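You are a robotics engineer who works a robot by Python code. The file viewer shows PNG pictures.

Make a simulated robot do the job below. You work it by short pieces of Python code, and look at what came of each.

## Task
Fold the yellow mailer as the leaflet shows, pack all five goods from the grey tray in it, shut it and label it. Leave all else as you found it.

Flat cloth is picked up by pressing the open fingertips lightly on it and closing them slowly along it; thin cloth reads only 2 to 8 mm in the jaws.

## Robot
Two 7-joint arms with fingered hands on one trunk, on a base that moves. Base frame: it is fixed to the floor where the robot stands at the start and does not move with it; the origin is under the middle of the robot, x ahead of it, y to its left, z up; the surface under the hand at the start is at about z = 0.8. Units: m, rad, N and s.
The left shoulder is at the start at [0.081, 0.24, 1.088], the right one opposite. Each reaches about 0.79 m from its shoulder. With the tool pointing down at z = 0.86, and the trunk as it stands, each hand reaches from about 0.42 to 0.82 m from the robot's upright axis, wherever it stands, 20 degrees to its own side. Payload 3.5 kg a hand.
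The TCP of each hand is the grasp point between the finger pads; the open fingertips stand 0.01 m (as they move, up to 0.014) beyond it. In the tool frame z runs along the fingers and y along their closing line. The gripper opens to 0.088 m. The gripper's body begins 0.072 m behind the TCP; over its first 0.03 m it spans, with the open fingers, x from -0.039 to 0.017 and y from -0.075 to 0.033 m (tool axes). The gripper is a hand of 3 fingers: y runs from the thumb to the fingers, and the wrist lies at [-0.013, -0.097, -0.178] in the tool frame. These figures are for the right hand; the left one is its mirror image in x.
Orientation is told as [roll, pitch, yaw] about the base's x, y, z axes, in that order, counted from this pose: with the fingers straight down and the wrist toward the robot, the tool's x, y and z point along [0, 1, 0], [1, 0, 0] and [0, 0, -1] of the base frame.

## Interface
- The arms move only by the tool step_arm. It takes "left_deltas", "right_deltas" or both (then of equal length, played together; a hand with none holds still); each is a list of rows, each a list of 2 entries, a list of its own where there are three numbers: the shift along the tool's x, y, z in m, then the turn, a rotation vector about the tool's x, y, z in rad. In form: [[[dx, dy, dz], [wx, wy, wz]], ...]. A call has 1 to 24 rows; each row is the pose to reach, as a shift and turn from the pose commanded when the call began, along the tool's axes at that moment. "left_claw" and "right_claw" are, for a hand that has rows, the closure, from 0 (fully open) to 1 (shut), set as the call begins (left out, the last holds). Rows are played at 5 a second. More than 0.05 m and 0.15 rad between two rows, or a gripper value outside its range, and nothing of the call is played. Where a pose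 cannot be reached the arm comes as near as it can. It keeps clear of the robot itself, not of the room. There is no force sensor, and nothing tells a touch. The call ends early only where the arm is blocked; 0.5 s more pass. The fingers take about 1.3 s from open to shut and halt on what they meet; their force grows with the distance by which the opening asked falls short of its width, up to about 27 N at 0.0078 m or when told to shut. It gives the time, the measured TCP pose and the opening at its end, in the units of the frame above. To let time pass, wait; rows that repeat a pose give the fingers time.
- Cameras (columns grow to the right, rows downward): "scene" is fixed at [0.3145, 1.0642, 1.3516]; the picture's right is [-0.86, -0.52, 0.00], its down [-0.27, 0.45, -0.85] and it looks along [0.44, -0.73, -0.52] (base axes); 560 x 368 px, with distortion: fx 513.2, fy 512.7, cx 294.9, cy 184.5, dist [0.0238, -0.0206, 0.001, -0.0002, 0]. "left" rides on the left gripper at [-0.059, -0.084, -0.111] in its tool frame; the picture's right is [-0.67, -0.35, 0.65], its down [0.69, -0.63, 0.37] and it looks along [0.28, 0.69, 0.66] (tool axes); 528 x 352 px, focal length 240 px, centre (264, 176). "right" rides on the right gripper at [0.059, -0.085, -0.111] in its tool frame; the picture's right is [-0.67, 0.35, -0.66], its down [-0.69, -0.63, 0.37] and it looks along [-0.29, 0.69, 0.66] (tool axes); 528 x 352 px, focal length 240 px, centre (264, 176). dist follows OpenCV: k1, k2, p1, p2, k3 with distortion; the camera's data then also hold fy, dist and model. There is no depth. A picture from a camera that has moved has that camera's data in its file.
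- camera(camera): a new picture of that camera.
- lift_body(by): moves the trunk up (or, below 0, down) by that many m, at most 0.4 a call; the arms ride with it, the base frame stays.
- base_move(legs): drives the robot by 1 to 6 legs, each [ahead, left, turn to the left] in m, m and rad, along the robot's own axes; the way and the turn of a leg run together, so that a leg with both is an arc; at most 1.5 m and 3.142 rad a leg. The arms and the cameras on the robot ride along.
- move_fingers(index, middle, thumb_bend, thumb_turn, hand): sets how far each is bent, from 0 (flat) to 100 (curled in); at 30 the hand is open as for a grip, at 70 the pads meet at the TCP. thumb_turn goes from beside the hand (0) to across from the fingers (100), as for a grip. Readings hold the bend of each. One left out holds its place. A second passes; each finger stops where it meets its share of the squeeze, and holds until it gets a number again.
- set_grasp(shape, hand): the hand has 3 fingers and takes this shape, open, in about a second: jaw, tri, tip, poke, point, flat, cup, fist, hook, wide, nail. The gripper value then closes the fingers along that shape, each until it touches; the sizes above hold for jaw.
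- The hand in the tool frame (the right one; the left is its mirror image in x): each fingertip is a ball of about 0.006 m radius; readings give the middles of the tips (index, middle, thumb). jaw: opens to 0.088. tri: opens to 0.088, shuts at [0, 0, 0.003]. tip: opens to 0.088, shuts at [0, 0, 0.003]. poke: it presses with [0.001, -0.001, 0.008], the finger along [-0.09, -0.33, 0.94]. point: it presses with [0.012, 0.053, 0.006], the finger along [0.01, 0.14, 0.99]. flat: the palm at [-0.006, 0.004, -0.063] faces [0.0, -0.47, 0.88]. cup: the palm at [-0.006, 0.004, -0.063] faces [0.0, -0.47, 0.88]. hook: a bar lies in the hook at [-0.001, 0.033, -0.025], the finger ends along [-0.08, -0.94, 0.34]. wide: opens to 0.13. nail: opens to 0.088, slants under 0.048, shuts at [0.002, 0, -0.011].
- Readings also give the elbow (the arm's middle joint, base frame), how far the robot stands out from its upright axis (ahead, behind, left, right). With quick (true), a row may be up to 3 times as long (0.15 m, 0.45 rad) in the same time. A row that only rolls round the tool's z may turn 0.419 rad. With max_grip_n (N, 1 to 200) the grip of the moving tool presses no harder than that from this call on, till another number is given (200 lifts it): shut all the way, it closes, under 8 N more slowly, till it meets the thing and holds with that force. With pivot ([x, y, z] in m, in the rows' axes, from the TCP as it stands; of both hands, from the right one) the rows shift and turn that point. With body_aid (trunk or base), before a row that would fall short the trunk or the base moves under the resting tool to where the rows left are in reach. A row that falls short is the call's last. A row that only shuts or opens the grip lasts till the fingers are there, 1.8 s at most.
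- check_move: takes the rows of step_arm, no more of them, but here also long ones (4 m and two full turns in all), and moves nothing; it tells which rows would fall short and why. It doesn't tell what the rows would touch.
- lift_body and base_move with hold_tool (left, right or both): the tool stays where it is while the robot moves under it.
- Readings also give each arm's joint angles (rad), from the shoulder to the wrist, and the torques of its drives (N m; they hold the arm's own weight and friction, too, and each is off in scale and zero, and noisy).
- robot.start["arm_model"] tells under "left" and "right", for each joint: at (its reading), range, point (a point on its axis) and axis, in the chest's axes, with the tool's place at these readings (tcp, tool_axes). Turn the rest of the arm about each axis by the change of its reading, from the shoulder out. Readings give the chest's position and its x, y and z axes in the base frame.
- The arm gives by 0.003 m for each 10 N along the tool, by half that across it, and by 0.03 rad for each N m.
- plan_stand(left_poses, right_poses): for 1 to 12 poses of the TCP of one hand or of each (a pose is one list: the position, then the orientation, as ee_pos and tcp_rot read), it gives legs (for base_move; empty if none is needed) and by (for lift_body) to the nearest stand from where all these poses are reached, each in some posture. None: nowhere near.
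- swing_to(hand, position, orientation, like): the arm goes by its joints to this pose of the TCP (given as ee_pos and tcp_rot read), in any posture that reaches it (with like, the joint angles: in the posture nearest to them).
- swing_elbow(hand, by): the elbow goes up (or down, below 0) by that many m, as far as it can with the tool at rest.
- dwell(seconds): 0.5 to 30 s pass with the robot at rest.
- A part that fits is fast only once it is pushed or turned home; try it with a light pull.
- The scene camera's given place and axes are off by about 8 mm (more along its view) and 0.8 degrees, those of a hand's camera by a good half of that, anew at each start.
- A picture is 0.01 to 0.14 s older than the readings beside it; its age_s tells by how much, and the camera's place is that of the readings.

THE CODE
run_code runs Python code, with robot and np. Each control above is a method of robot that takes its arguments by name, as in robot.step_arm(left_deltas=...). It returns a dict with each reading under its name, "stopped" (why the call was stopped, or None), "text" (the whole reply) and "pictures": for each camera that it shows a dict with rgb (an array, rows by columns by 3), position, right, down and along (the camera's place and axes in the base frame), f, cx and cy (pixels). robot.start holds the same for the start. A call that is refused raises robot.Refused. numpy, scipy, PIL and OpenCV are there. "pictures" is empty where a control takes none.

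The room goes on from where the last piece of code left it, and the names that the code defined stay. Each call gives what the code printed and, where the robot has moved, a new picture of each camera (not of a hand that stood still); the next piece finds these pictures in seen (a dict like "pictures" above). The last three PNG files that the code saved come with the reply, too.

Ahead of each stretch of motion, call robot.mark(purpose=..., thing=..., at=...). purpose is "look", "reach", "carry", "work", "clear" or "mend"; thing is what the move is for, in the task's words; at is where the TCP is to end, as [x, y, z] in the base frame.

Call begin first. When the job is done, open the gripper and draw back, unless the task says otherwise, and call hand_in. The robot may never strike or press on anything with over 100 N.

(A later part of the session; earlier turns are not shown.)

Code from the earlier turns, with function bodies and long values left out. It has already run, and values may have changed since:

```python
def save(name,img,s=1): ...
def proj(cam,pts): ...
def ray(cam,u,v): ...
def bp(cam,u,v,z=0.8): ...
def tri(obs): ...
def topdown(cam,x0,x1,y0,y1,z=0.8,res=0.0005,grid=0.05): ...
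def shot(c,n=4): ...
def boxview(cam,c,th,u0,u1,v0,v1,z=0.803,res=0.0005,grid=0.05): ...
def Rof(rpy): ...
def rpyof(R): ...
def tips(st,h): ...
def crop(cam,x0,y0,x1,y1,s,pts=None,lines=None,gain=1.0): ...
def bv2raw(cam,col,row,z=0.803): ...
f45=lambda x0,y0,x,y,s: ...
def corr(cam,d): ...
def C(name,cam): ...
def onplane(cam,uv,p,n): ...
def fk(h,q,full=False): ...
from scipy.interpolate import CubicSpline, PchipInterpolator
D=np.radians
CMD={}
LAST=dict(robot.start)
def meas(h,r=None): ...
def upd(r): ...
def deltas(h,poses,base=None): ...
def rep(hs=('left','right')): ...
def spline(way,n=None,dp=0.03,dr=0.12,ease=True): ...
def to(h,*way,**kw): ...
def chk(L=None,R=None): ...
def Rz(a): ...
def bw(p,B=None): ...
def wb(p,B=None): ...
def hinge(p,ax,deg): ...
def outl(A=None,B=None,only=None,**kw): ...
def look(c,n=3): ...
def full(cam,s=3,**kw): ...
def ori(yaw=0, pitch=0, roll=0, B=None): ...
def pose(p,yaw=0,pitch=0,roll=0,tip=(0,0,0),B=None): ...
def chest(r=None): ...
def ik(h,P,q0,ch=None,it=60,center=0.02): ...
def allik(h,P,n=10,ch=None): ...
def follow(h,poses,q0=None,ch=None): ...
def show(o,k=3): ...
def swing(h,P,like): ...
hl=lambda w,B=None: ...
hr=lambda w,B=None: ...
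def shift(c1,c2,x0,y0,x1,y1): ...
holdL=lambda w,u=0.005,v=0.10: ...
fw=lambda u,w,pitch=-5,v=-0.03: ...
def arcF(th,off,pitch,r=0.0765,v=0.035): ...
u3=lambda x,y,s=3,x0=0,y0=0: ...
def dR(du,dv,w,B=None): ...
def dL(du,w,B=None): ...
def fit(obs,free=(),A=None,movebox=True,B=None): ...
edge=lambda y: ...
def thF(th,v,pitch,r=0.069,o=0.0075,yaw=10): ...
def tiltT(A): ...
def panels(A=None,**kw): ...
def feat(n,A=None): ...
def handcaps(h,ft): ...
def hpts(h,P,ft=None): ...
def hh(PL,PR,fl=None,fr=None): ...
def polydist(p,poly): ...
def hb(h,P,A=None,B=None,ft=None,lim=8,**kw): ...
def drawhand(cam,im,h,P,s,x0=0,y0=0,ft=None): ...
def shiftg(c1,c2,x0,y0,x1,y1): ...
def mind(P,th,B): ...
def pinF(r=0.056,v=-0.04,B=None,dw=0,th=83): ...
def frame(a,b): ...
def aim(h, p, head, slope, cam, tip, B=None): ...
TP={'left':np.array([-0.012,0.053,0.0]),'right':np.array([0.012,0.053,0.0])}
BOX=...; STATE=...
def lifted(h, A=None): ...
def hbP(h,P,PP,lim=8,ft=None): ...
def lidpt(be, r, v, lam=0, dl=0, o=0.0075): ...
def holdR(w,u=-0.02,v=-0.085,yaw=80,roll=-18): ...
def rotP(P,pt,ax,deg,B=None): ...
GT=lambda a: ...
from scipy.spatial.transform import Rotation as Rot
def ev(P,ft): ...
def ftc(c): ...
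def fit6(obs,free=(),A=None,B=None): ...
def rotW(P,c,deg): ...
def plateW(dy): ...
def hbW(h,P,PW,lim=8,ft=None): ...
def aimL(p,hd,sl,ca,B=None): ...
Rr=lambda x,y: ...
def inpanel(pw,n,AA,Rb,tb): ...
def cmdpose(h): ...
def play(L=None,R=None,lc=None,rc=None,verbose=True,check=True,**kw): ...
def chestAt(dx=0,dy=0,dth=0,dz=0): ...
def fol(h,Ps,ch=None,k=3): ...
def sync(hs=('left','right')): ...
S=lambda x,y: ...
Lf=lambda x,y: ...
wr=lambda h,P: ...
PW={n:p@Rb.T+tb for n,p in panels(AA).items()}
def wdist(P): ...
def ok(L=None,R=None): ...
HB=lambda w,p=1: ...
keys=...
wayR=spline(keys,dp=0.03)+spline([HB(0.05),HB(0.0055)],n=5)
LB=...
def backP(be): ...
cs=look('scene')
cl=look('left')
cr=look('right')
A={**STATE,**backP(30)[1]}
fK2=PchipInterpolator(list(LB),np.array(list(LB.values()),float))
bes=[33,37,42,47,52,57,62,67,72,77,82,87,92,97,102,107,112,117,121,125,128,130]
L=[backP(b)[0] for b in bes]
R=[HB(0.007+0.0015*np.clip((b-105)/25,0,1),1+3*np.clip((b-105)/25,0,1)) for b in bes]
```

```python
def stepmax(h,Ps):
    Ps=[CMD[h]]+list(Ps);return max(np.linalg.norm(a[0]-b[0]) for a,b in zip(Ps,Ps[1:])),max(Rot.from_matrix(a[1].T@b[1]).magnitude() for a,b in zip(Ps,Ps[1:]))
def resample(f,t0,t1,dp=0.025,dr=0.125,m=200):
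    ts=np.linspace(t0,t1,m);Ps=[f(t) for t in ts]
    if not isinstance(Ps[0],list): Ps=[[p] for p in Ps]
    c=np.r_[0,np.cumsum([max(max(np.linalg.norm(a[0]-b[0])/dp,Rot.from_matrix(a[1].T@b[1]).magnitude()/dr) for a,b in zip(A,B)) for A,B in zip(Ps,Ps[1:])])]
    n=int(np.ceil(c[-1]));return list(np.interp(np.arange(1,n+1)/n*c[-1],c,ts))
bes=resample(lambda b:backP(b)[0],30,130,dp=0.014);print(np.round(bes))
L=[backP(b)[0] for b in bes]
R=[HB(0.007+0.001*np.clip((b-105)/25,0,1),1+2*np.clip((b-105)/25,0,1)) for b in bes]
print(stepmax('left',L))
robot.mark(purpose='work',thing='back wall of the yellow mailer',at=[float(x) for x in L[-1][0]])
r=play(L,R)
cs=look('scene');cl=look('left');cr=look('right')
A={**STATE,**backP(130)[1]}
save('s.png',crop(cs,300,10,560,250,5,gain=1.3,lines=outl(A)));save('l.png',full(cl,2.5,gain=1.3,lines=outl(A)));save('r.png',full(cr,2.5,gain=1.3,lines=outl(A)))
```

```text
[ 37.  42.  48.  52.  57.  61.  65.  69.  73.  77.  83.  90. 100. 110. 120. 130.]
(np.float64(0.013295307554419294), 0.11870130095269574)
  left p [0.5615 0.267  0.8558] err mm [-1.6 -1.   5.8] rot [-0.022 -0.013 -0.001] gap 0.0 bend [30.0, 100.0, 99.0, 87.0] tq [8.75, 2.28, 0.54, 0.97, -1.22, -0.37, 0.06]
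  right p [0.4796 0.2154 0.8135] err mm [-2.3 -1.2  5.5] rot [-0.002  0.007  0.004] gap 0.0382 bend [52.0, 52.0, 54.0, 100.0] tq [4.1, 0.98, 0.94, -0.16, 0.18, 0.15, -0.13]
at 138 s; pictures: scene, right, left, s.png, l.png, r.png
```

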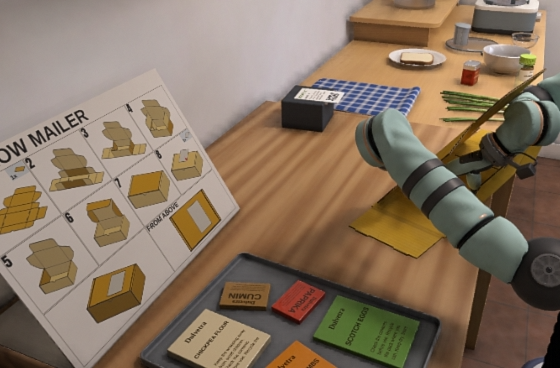

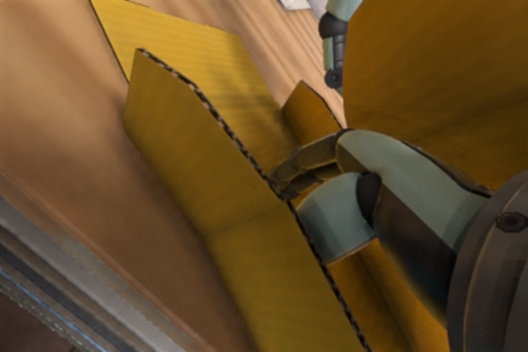

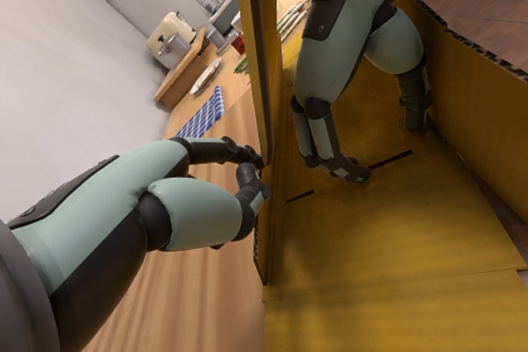

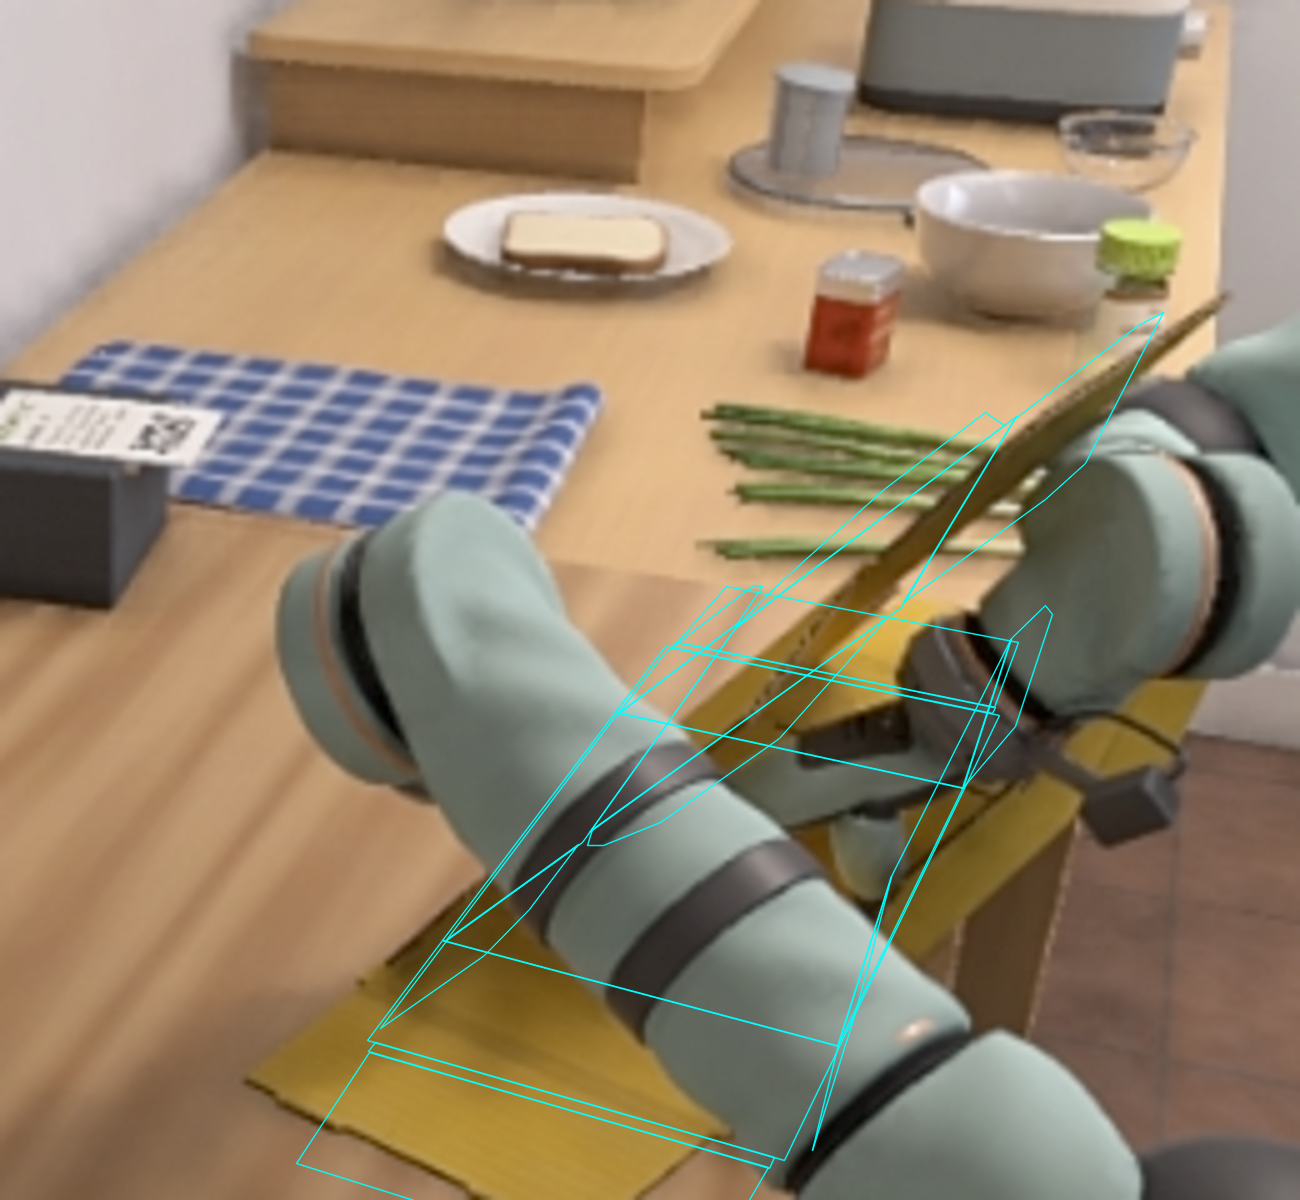

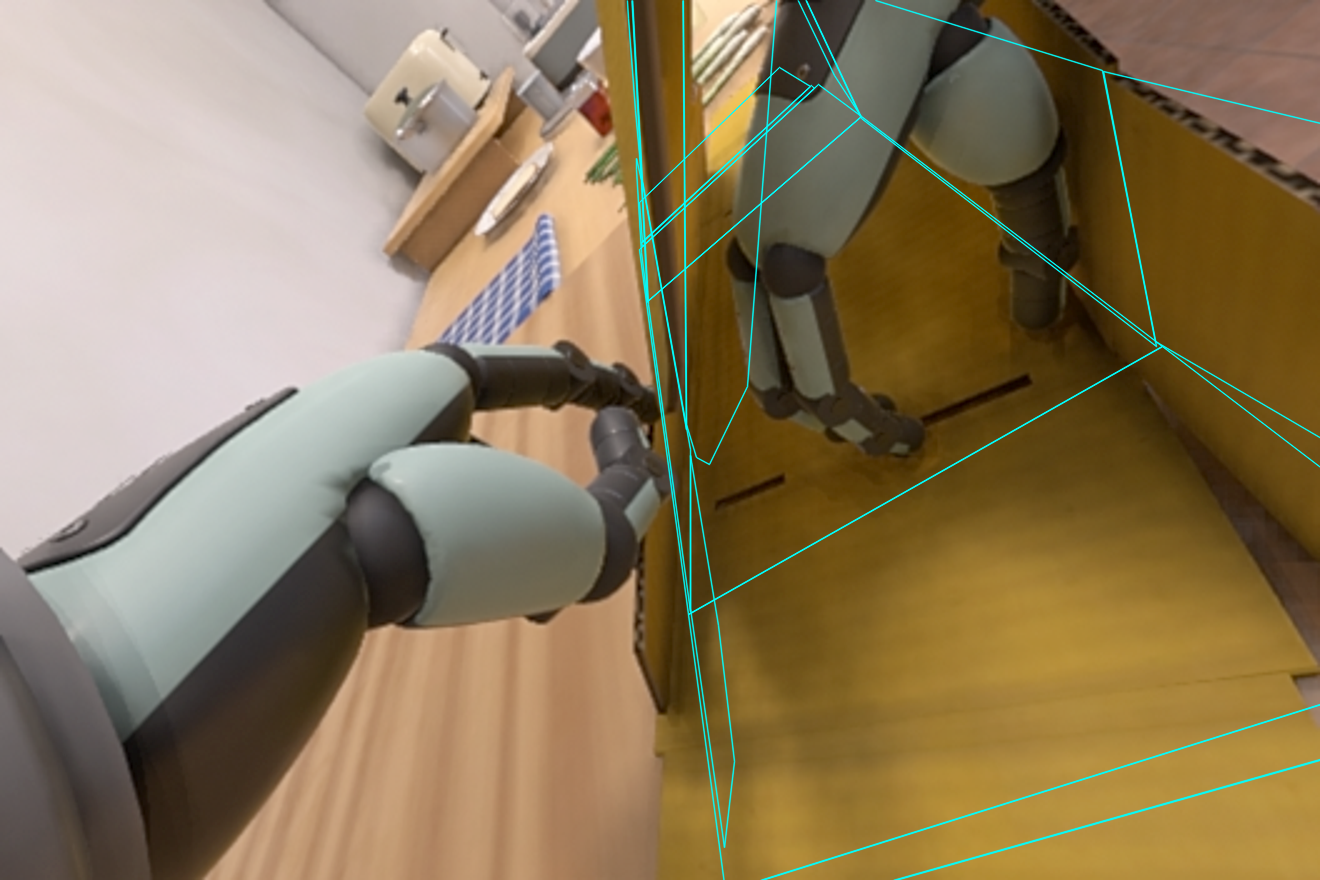

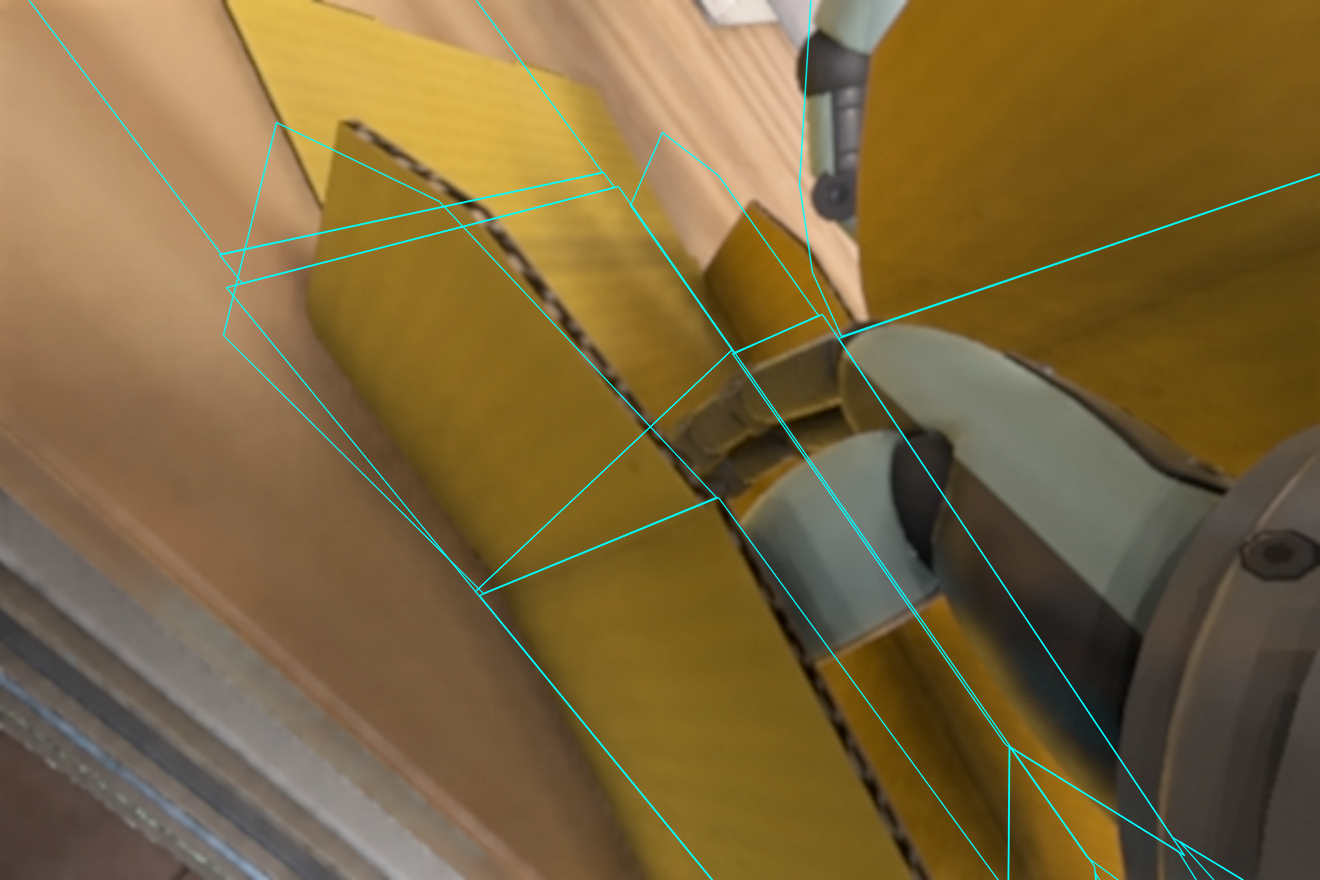

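```python
save('s.png',crop(cs,330,50,560,270,5,gain=1.3));save('l.png',crop(cl,230,0,528,352,3.5,gain=1.8));save('r.png',full(cr,2.5,gain=1.5))
```

```text
at 138 s; pictures: s.png, l.png, r.png
```

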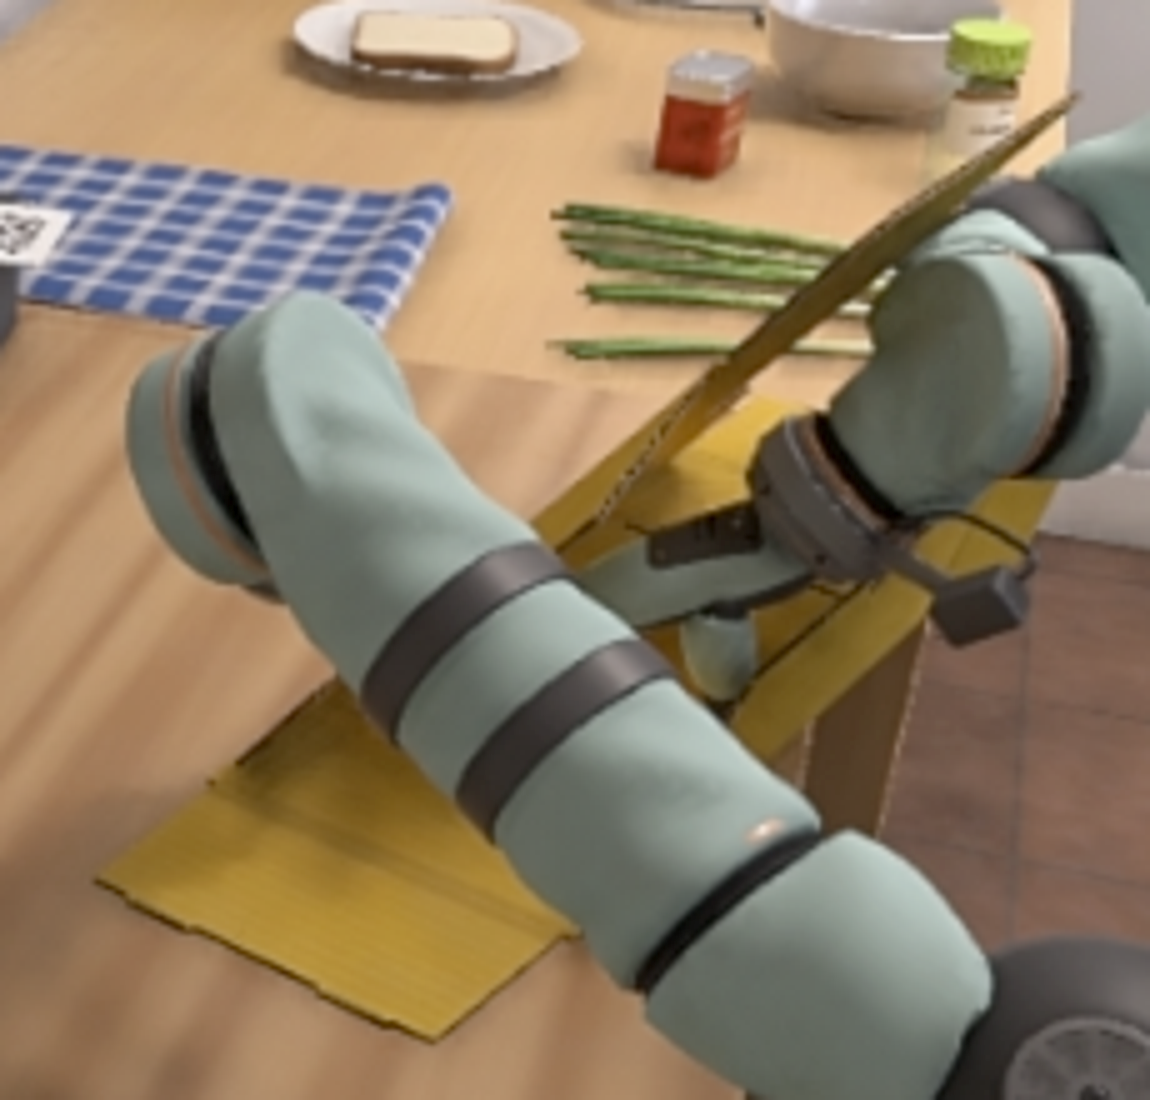

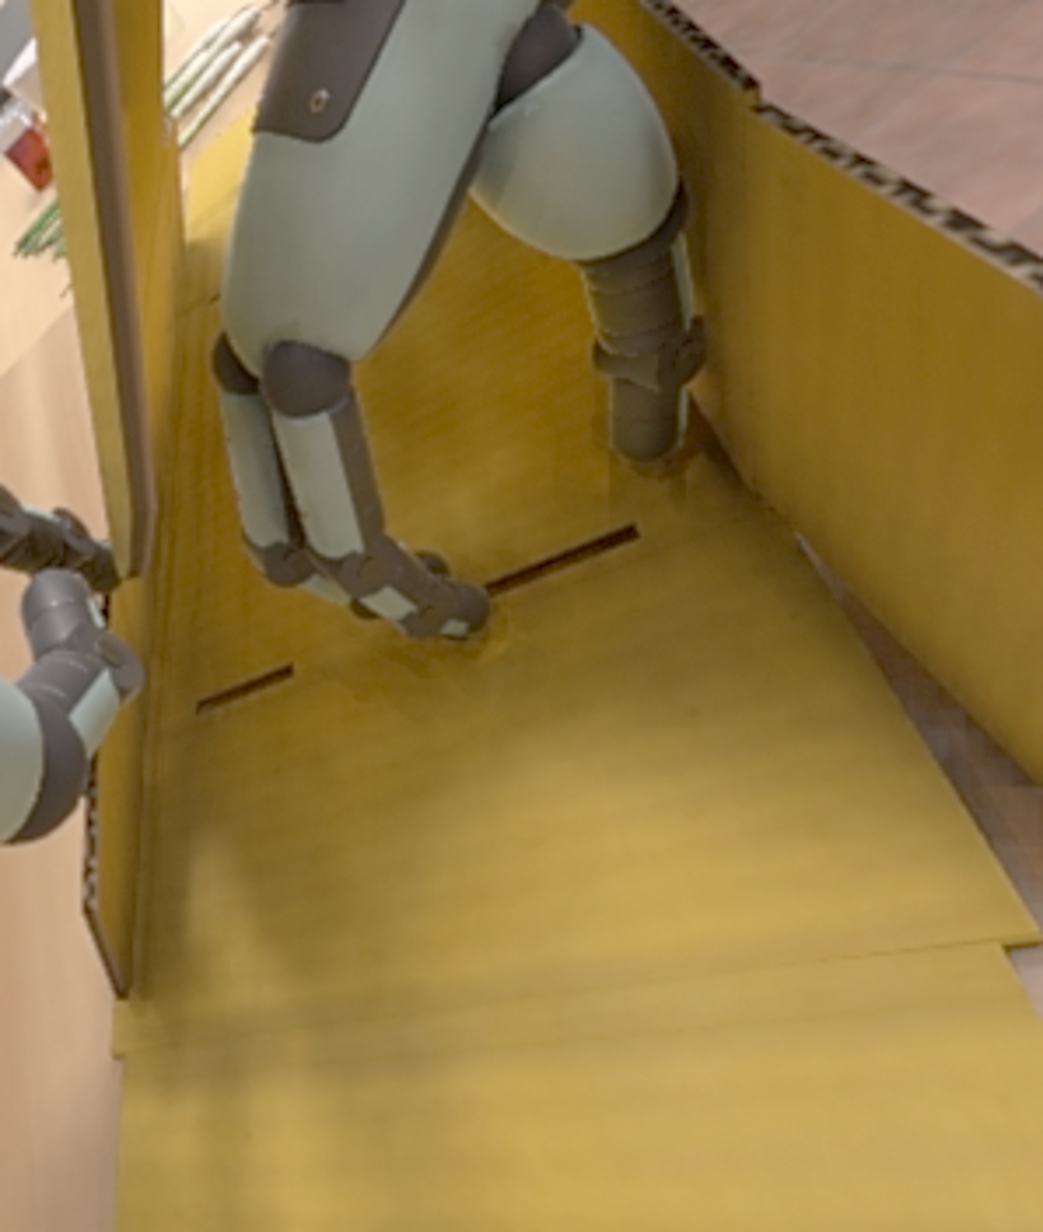

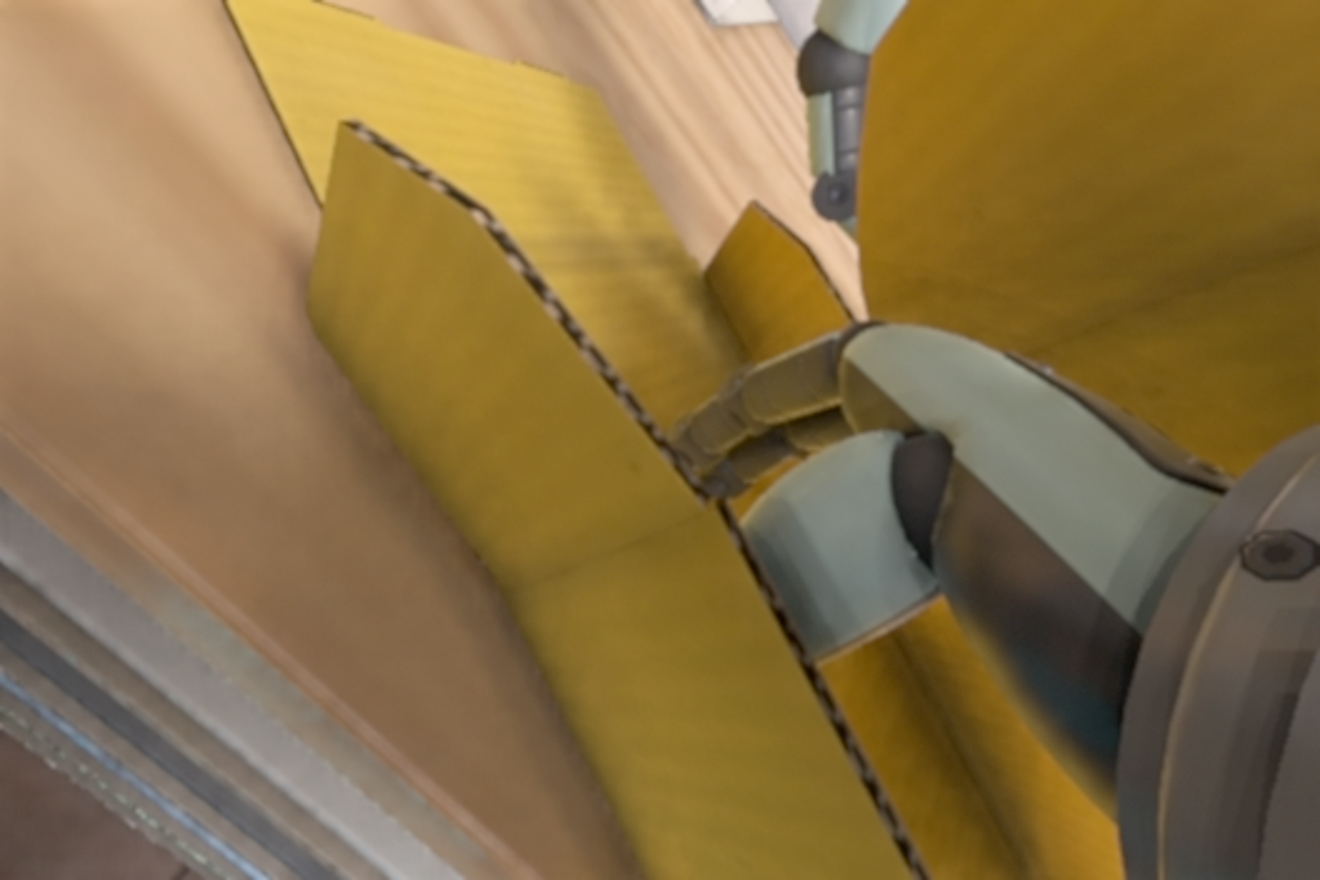

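```python
S=lambda x,y:u3(x,y,5,330,50);Lf=lambda x,y:u3(x,y,3.5,230,0);Rr=lambda x,y:u3(x,y,2.5)
obs=[(cs,('iL',1),S(95,880)),(cs,('iL',2),S(436,1040)),(cs,('sL',1),S(208,781)),(cs,('sL',2),S(580,933)),
(cl,'B2L',Lf(197,710)),(cl,'B1L',Lf(293,669)),(cl,'F2L',Lf(637,532)),(cl,('sL',1),Lf(113,1056)),(cl,('sL',2),Lf(1043,940)),(cl,('eBL',2),Lf(88,912)),(cl,('eFL',4),Lf(757,108)),
(cr,('iL',1),Rr(597,88)),(cr,('eBL',2),Rr(756,202)),(cr,('eBL',3),Rr(812,252)),(cr,('eFL',2),Rr(355,122)),(cr,('eFL',3),Rr(488,208)),(cr,('eFL',4),Rr(712,497))]
B_,A_=fit(obs,('back','eBL','front','eFL'),{**STATE,'back':125},B=[0.5,0.13,D(-12)])
print(wb(tips(LAST,'left'),B_),wb(tips(LAST,'right'),B_))
print(hb('left',meas('left'),A_,B_,lim=4),hb('right',meas('right'),A_,B_,lim=4))
save('s.png',crop(cs,300,10,560,270,4.5,gain=1.3,lines=outl(A_,B_)))
```

```text
box [0.5033 0.1077] -11.7 {'back': np.float64(120.4), 'eBL': np.float64(5.0), 'front': np.float64(79.7), 'eFL': np.float64(-9.3)} res [-0.6 -1.2 -1.5 -0.9 -0.1 -1.2 -2.2  0.  -0.  -0.4  0.5  0.1  1.1 -0.8 -0.3 -0.7  0.4 -1.1 -0.3  0.4 -3.3 -1.1  0.2  1.9 -1.2  0.9 -1.3 -5.2  2.1  3.1 -3.5
 -3.6 -0.7  1.5]
[[0.03   0.116  0.0665]
 [0.0283 0.186  0.1022]
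 [0.0204 0.1433 0.0836]] [[-0.0238  0.1165  0.0119]
 [-0.0174  0.1023  0.0119]
 [-0.0674  0.0891  0.0093]]
{'back:ix3': 3, 'eBL:ix3': 2, 'dL:ix1': 3, 'dL:ix2': -8, 'dL:ix3': -7, 'dL:th3': 0} {'base:ix3': 4, 'base:mid3': 2, 'base:th3': 0, 'front:th1': -3, 'front:th2': -4, 'front:th3': -3, 'sL:ix3': 2, 'table:th3': 3}
at 138 s; pictures: s.png
```

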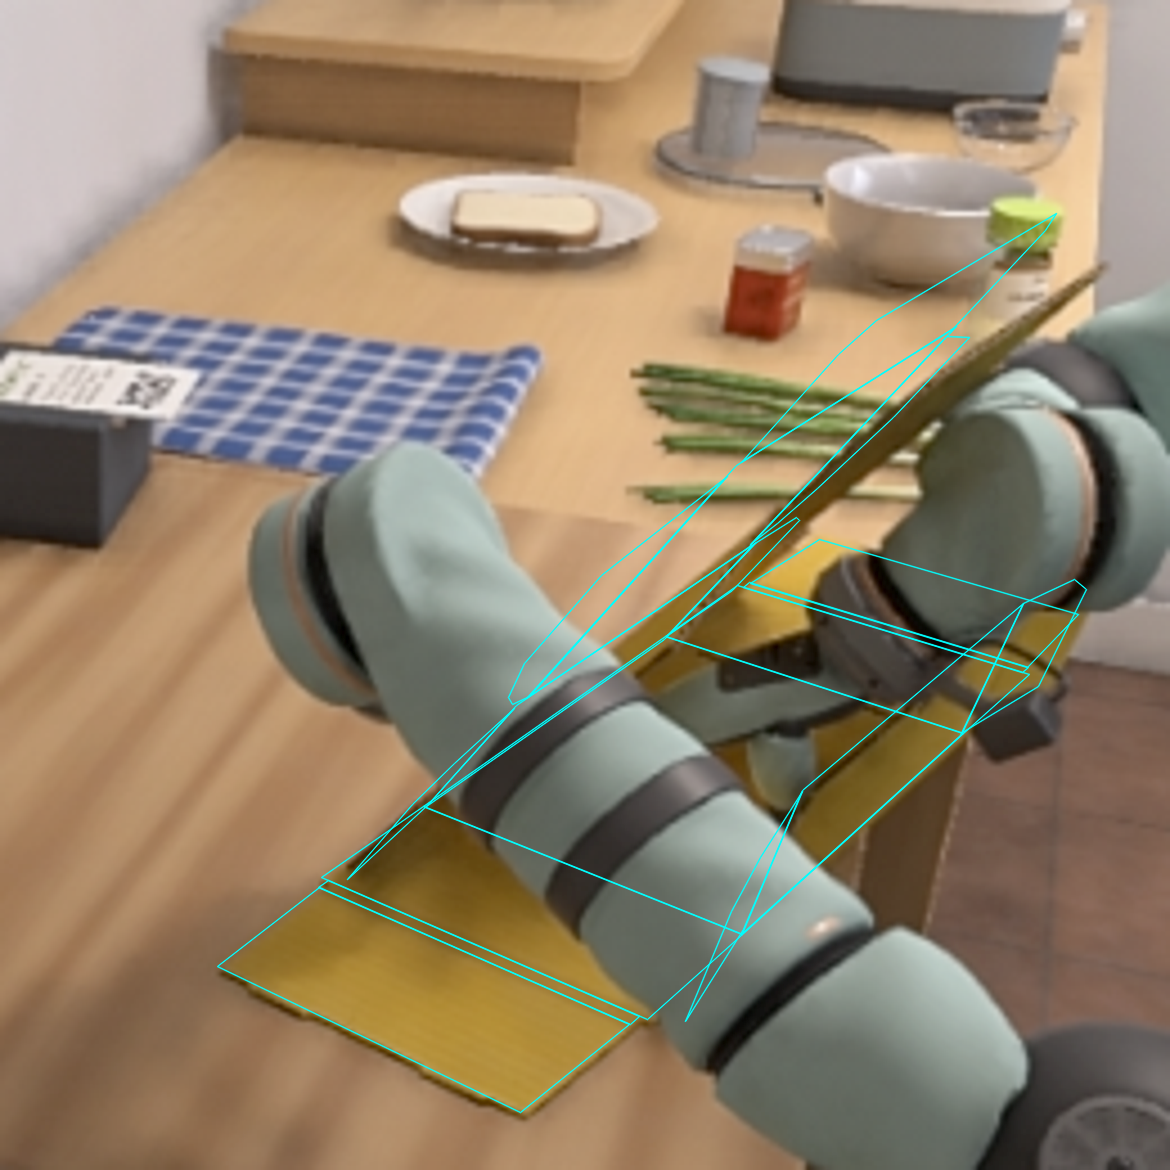

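```python
BOX[:]=list(B_);STATE.update(front=80,eFL=-8)
robot.mark(purpose='work',thing='back wall of the yellow mailer',at=[float(x) for x in CMD['left'][0]])
r=upd(robot.dwell(seconds=8));rep()
print(wb(CMD['left'][0]+CMD['left'][1]@TP['left']))
for be,rr,v in [(105,0.072,0.112),(85,0.068,0.112),(68,0.066,0.112)]:
    best=[]
    for hd in (-70,-76,-84,-92,-100):
      for sl in (5,15,25,35,45):
        for ca in (30,55,80,105):
            P=aimL(lidpt(be,rr,v),hd,sl,ca)
            if wdist(P)>0.585 or wr('left',P)[2]<0.86: continue
            d=hb('left',P,{**STATE,'back':be,'dL':12},lim=3);m=min([x for k,x in d.items() if not k.endswith('ix3')]+[3]);best.append((m,hd,sl,ca,round(float(wdist(P)),3),[k for k,x in d.items() if x==m]))
    print(be,sorted(best,key=lambda t:(-t[0],t[4]))[:5])
```

```text
left p [0.5608 0.2655 0.8577] err mm [-2.3 -2.5  7.7] rot [-0.03  -0.011 -0.011] gap 0.0 bend [29.0, 100.0, 99.0, 87.0] tq [7.7, 4.23, 0.63, -0.31, -2.65, -0.85, 0.06]
  right p [0.4826 0.2161 0.8133] err mm [ 0.7 -0.5  5.3] rot [-0.002  0.001  0.003] gap 0.0405 bend [52.0, 52.0, 51.0, 100.0] tq [3.23, -2.08, -0.27, 2.79, 1.27, 0.91, -0.02]
[0.0356 0.1164 0.0582]
105 [(3, -76, 25, 80, 0.496, ['dL:palm']), (3, -84, 45, 80, 0.504, []), (3, -84, 45, 105, 0.504, ['back:ix3']), (3, -84, 35, 80, 0.513, []), (3, -84, 35, 105, 0.513, ['back:ix3', 'dL:palm'])]
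85 [(3, -92, 35, 55, 0.565, []), (2, -84, 25, 55, 0.55, ['back:ix3', 'eBL:ix3', 'eBL:mid2']), (2, -100, 45, 55, 0.575, ['back:ix3', 'eBL:ix3', 'dL:th3']), (1, -92, 35, 30, 0.569, ['eBL:ix3', 'dL:th3']), (1, -100, 45, 80, 0.573, ['dL:palm'])]
68 [(-2, -84, 25, 55, 0.569, ['dL:ix1', 'dL:palm']), (-4, -70, 25, 30, 0.524, ['eBL:mid1']), (-5, -84, 35, 30, 0.562, ['dL:palm']), (-5, -76, 5, 80, 0.564, ['eBL:ix2']), (-5, -84, 15, 80, 0.58, ['eBL:th2'])]
at 146 s; pictures: scene
```

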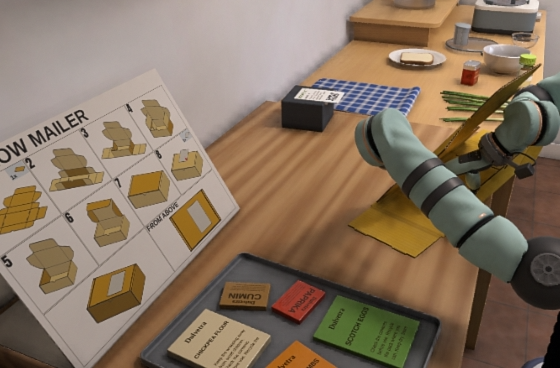

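```python
K=[CMD['left'],aimL((0.044,0.115,0.071),-82,38,80),aimL(lidpt(103,0.069,0.112),-84,35,75),aimL(lidpt(86,0.066,0.112),-88,30,58),aimL(lidpt(72,0.064,0.112),-85,25,52)]
L=spline(K,dp=0.012,dr=0.08);print(len(L),ok(L))
robot.mark(purpose='work',thing='back wall of the yellow mailer',at=[float(x) for x in L[-1][0]])
r=play(L,[HB(0.008,1)])
cs=look('scene');cl=look('left');cr=look('right')
A={**STATE,'back':80}
save('s.png',crop(cs,300,0,560,270,4.5,gain=1.3,lines=outl(A)));save('l.png',full(cl,2.5,gain=1.5,lines=outl(A)));save('r.png',full(cr,2.5,gain=1.3,lines=outl(A)))
```

```text
12 OK
Traceback (most recent call last):
  File "code87", line 5, in <module>
    r=play(L,[HB(0.008,1)])
  File "code77", line 22, in play
    r=upd(robot.step_arm(**a))
          ~~~~~~~~~~~~~~^^^^^
Refused: row 1 steps farther than a row can; nothing moved
at 146 s; pictures: scene
```

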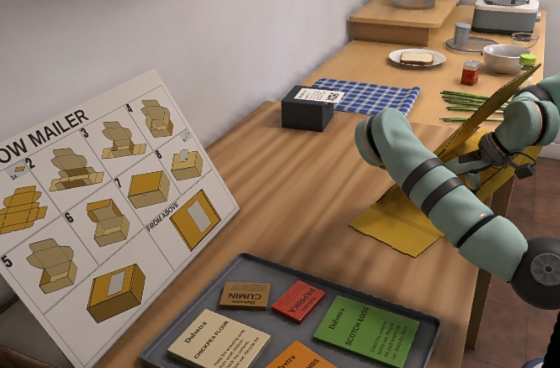

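```python
r=play(L,None)
cs=look('scene');cl=look('left');cr=look('right')
A={**STATE,'back':80}
save('s.png',crop(cs,300,0,560,270,4.5,gain=1.3,lines=outl(A)));save('l.png',full(cl,2.5,gain=1.5,lines=outl(A)));save('r.png',full(cr,2.5,gain=1.3,lines=outl(A)))
```

```text
left p [0.6194 0.2462 0.8474] err mm [ 1.6 -0.5  3.7] rot [-0.017 -0.004  0.013] gap 0.0 bend [23.0, 100.0, 98.0, 88.0] tq [9.56, 2.56, -0.44, 2.26, -1.31, -1.7, -0.1]
at 149 s; pictures: scene, left, s.png, l.png, r.png
```

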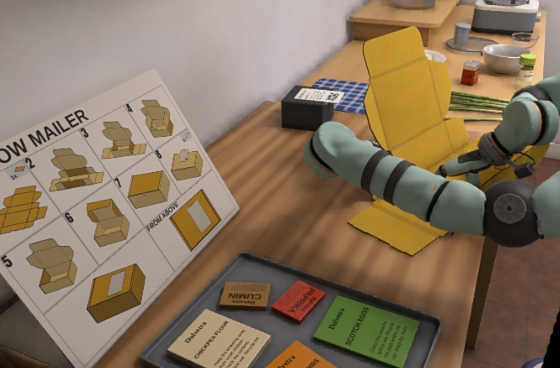

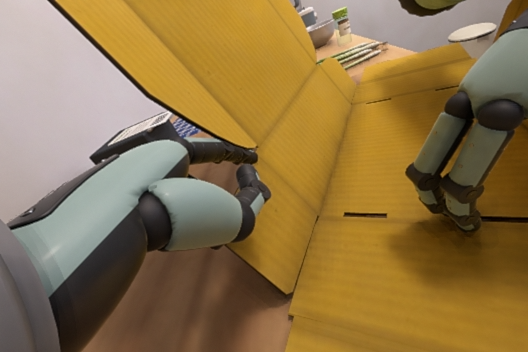

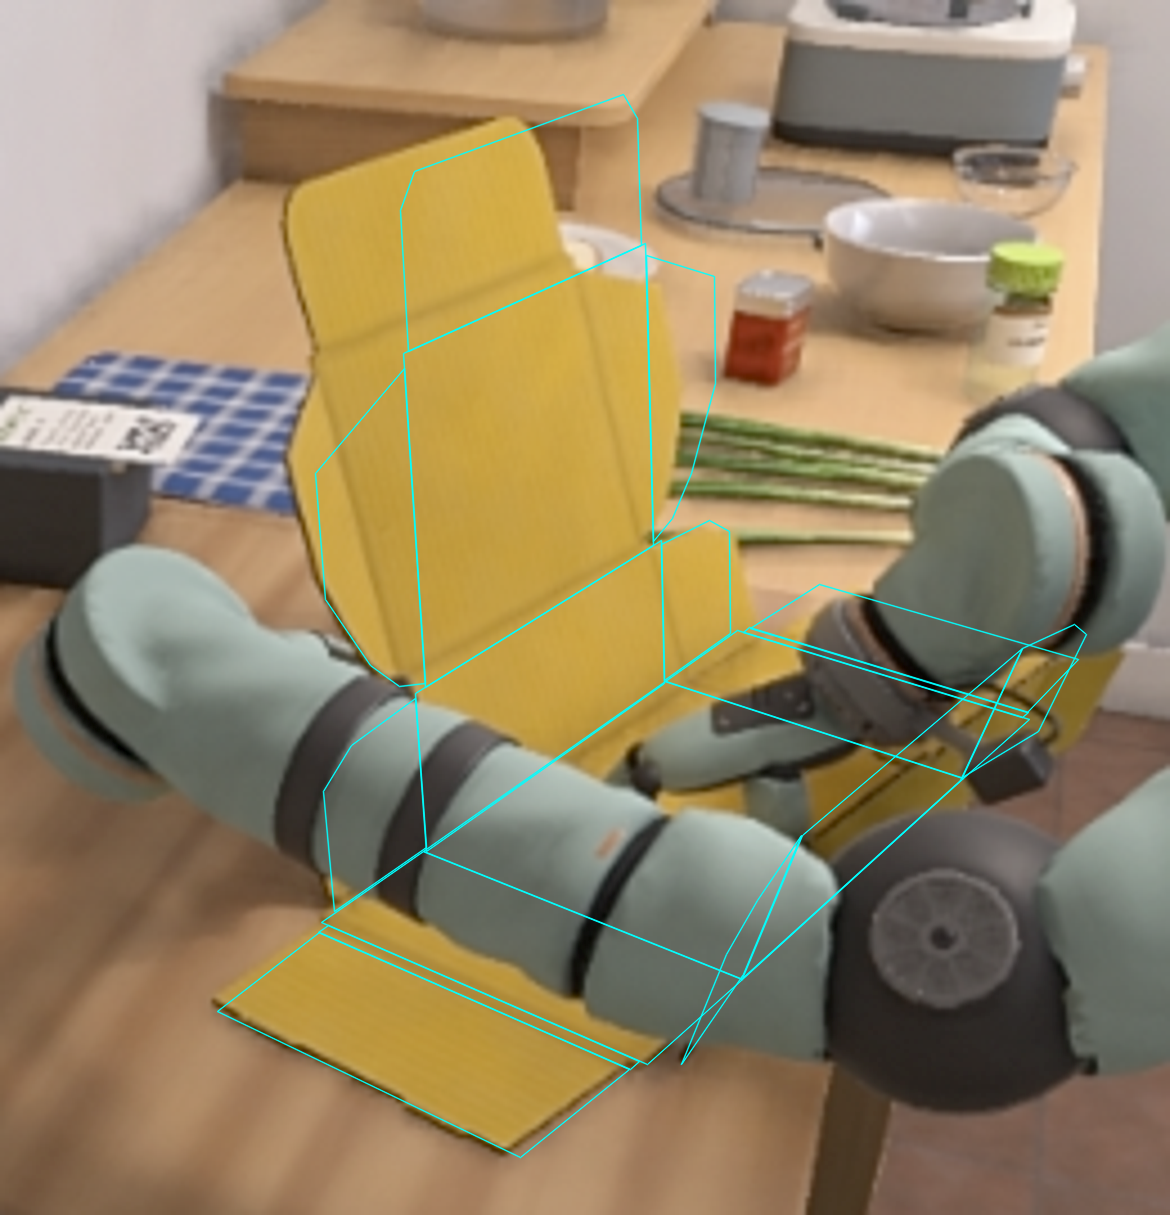

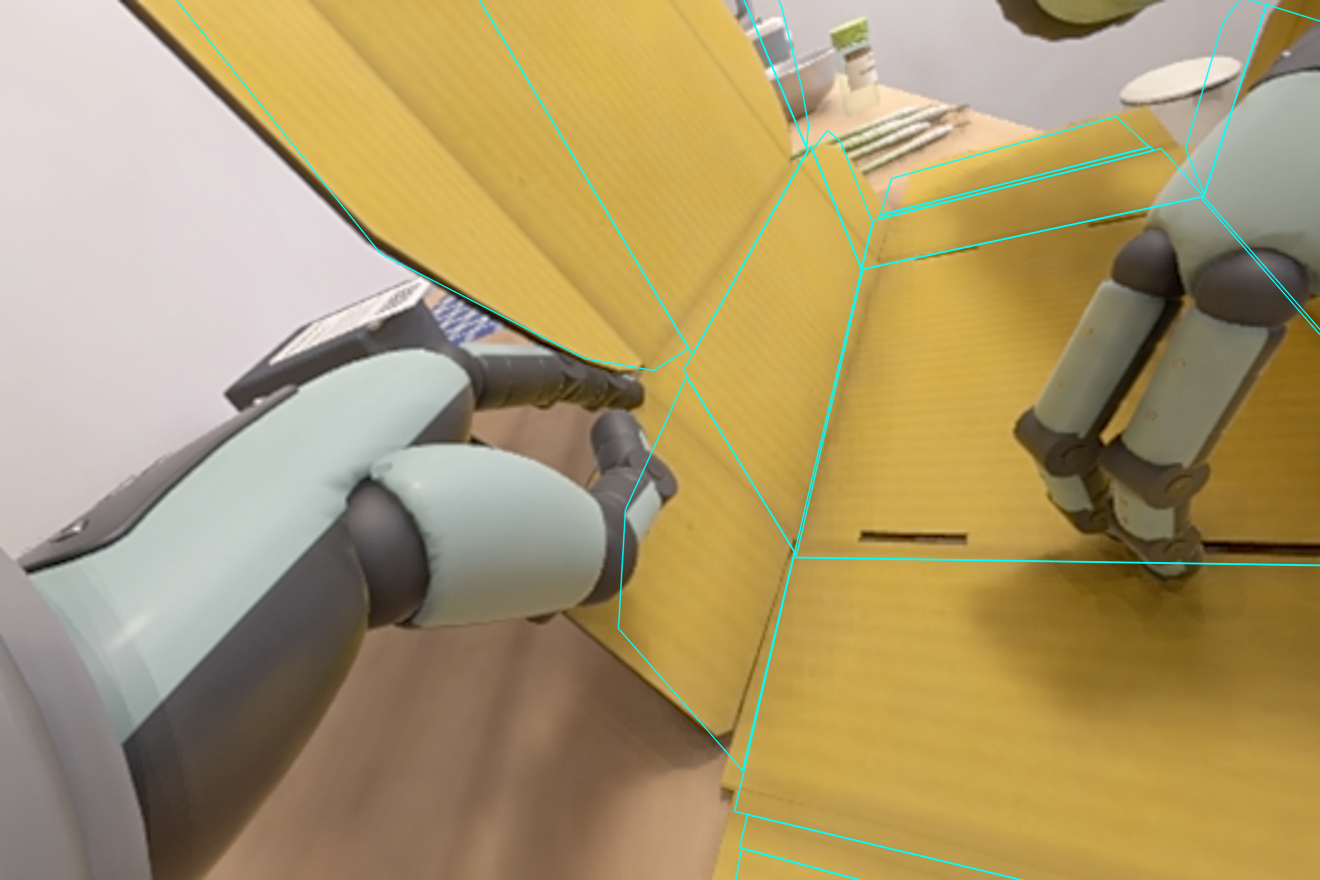

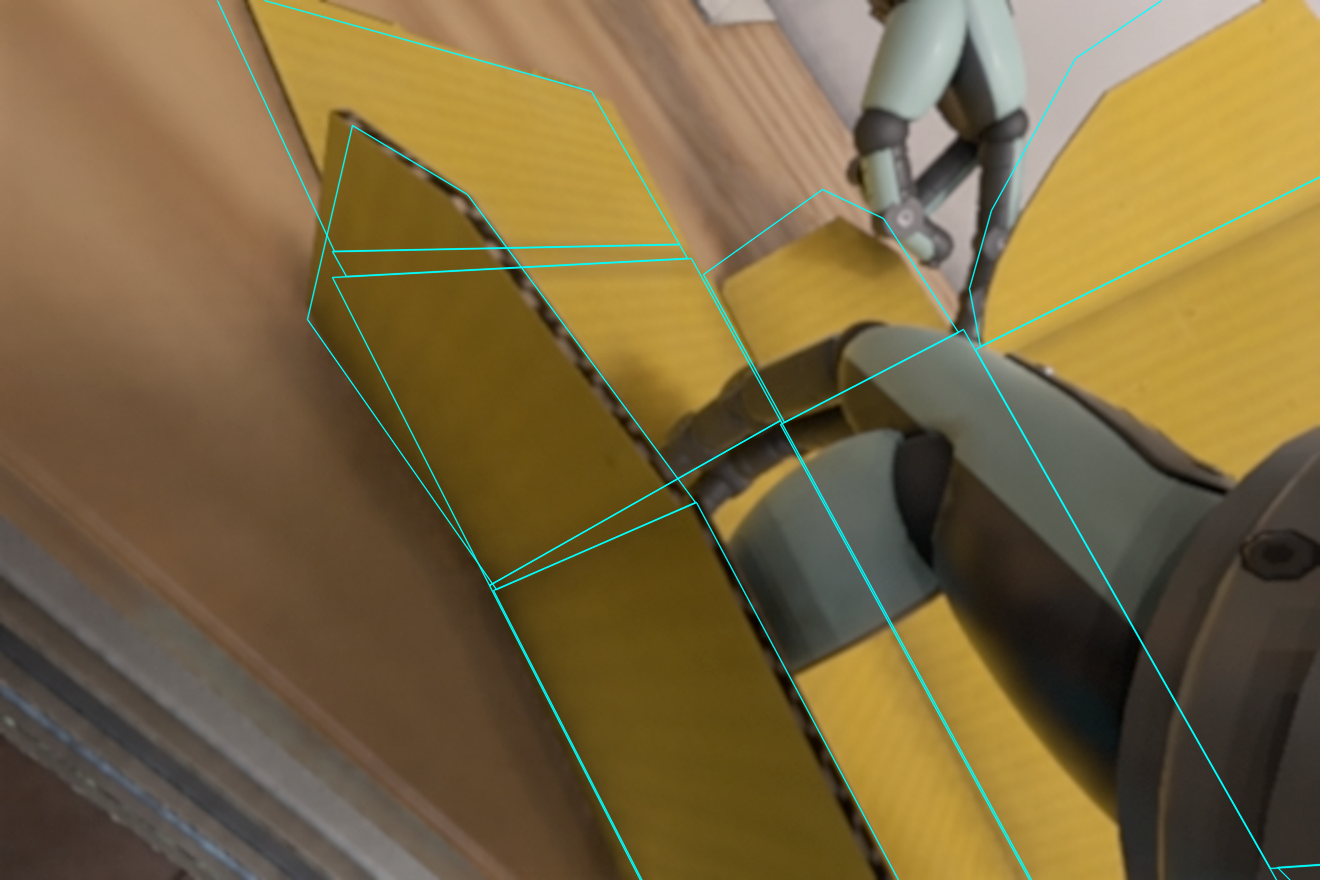

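```python
P=CMD['left'];d=Rz(BOX[2])@np.array([0.004,0.032,0.009])
robot.mark(purpose='clear',thing='back wall of the yellow mailer',at=[float(x) for x in P[0]+d])
r=play(spline([P,(P[0]+d,P[1])],n=4),None)
cs=look('scene');cl=look('left');cr=look('right')
save('s.png',crop(cs,300,0,560,270,4.5,gain=1.3));save('l.png',full(cl,2.5,gain=1.3));save('r.png',full(cr,2.5,gain=1.3))
```

```text
left p [0.6286 0.2736 0.8565] err mm [ 0.4 -3.6  3.8] rot [-0.006 -0.007  0.01 ] gap 0.0808 bend [33.0, 100.0, 98.0, 88.0] tq [11.28, 5.89, 1.42, 1.53, -1.17, -1.29, -0.04]
at 151 s; pictures: scene, left, s.png, l.png, r.png
```

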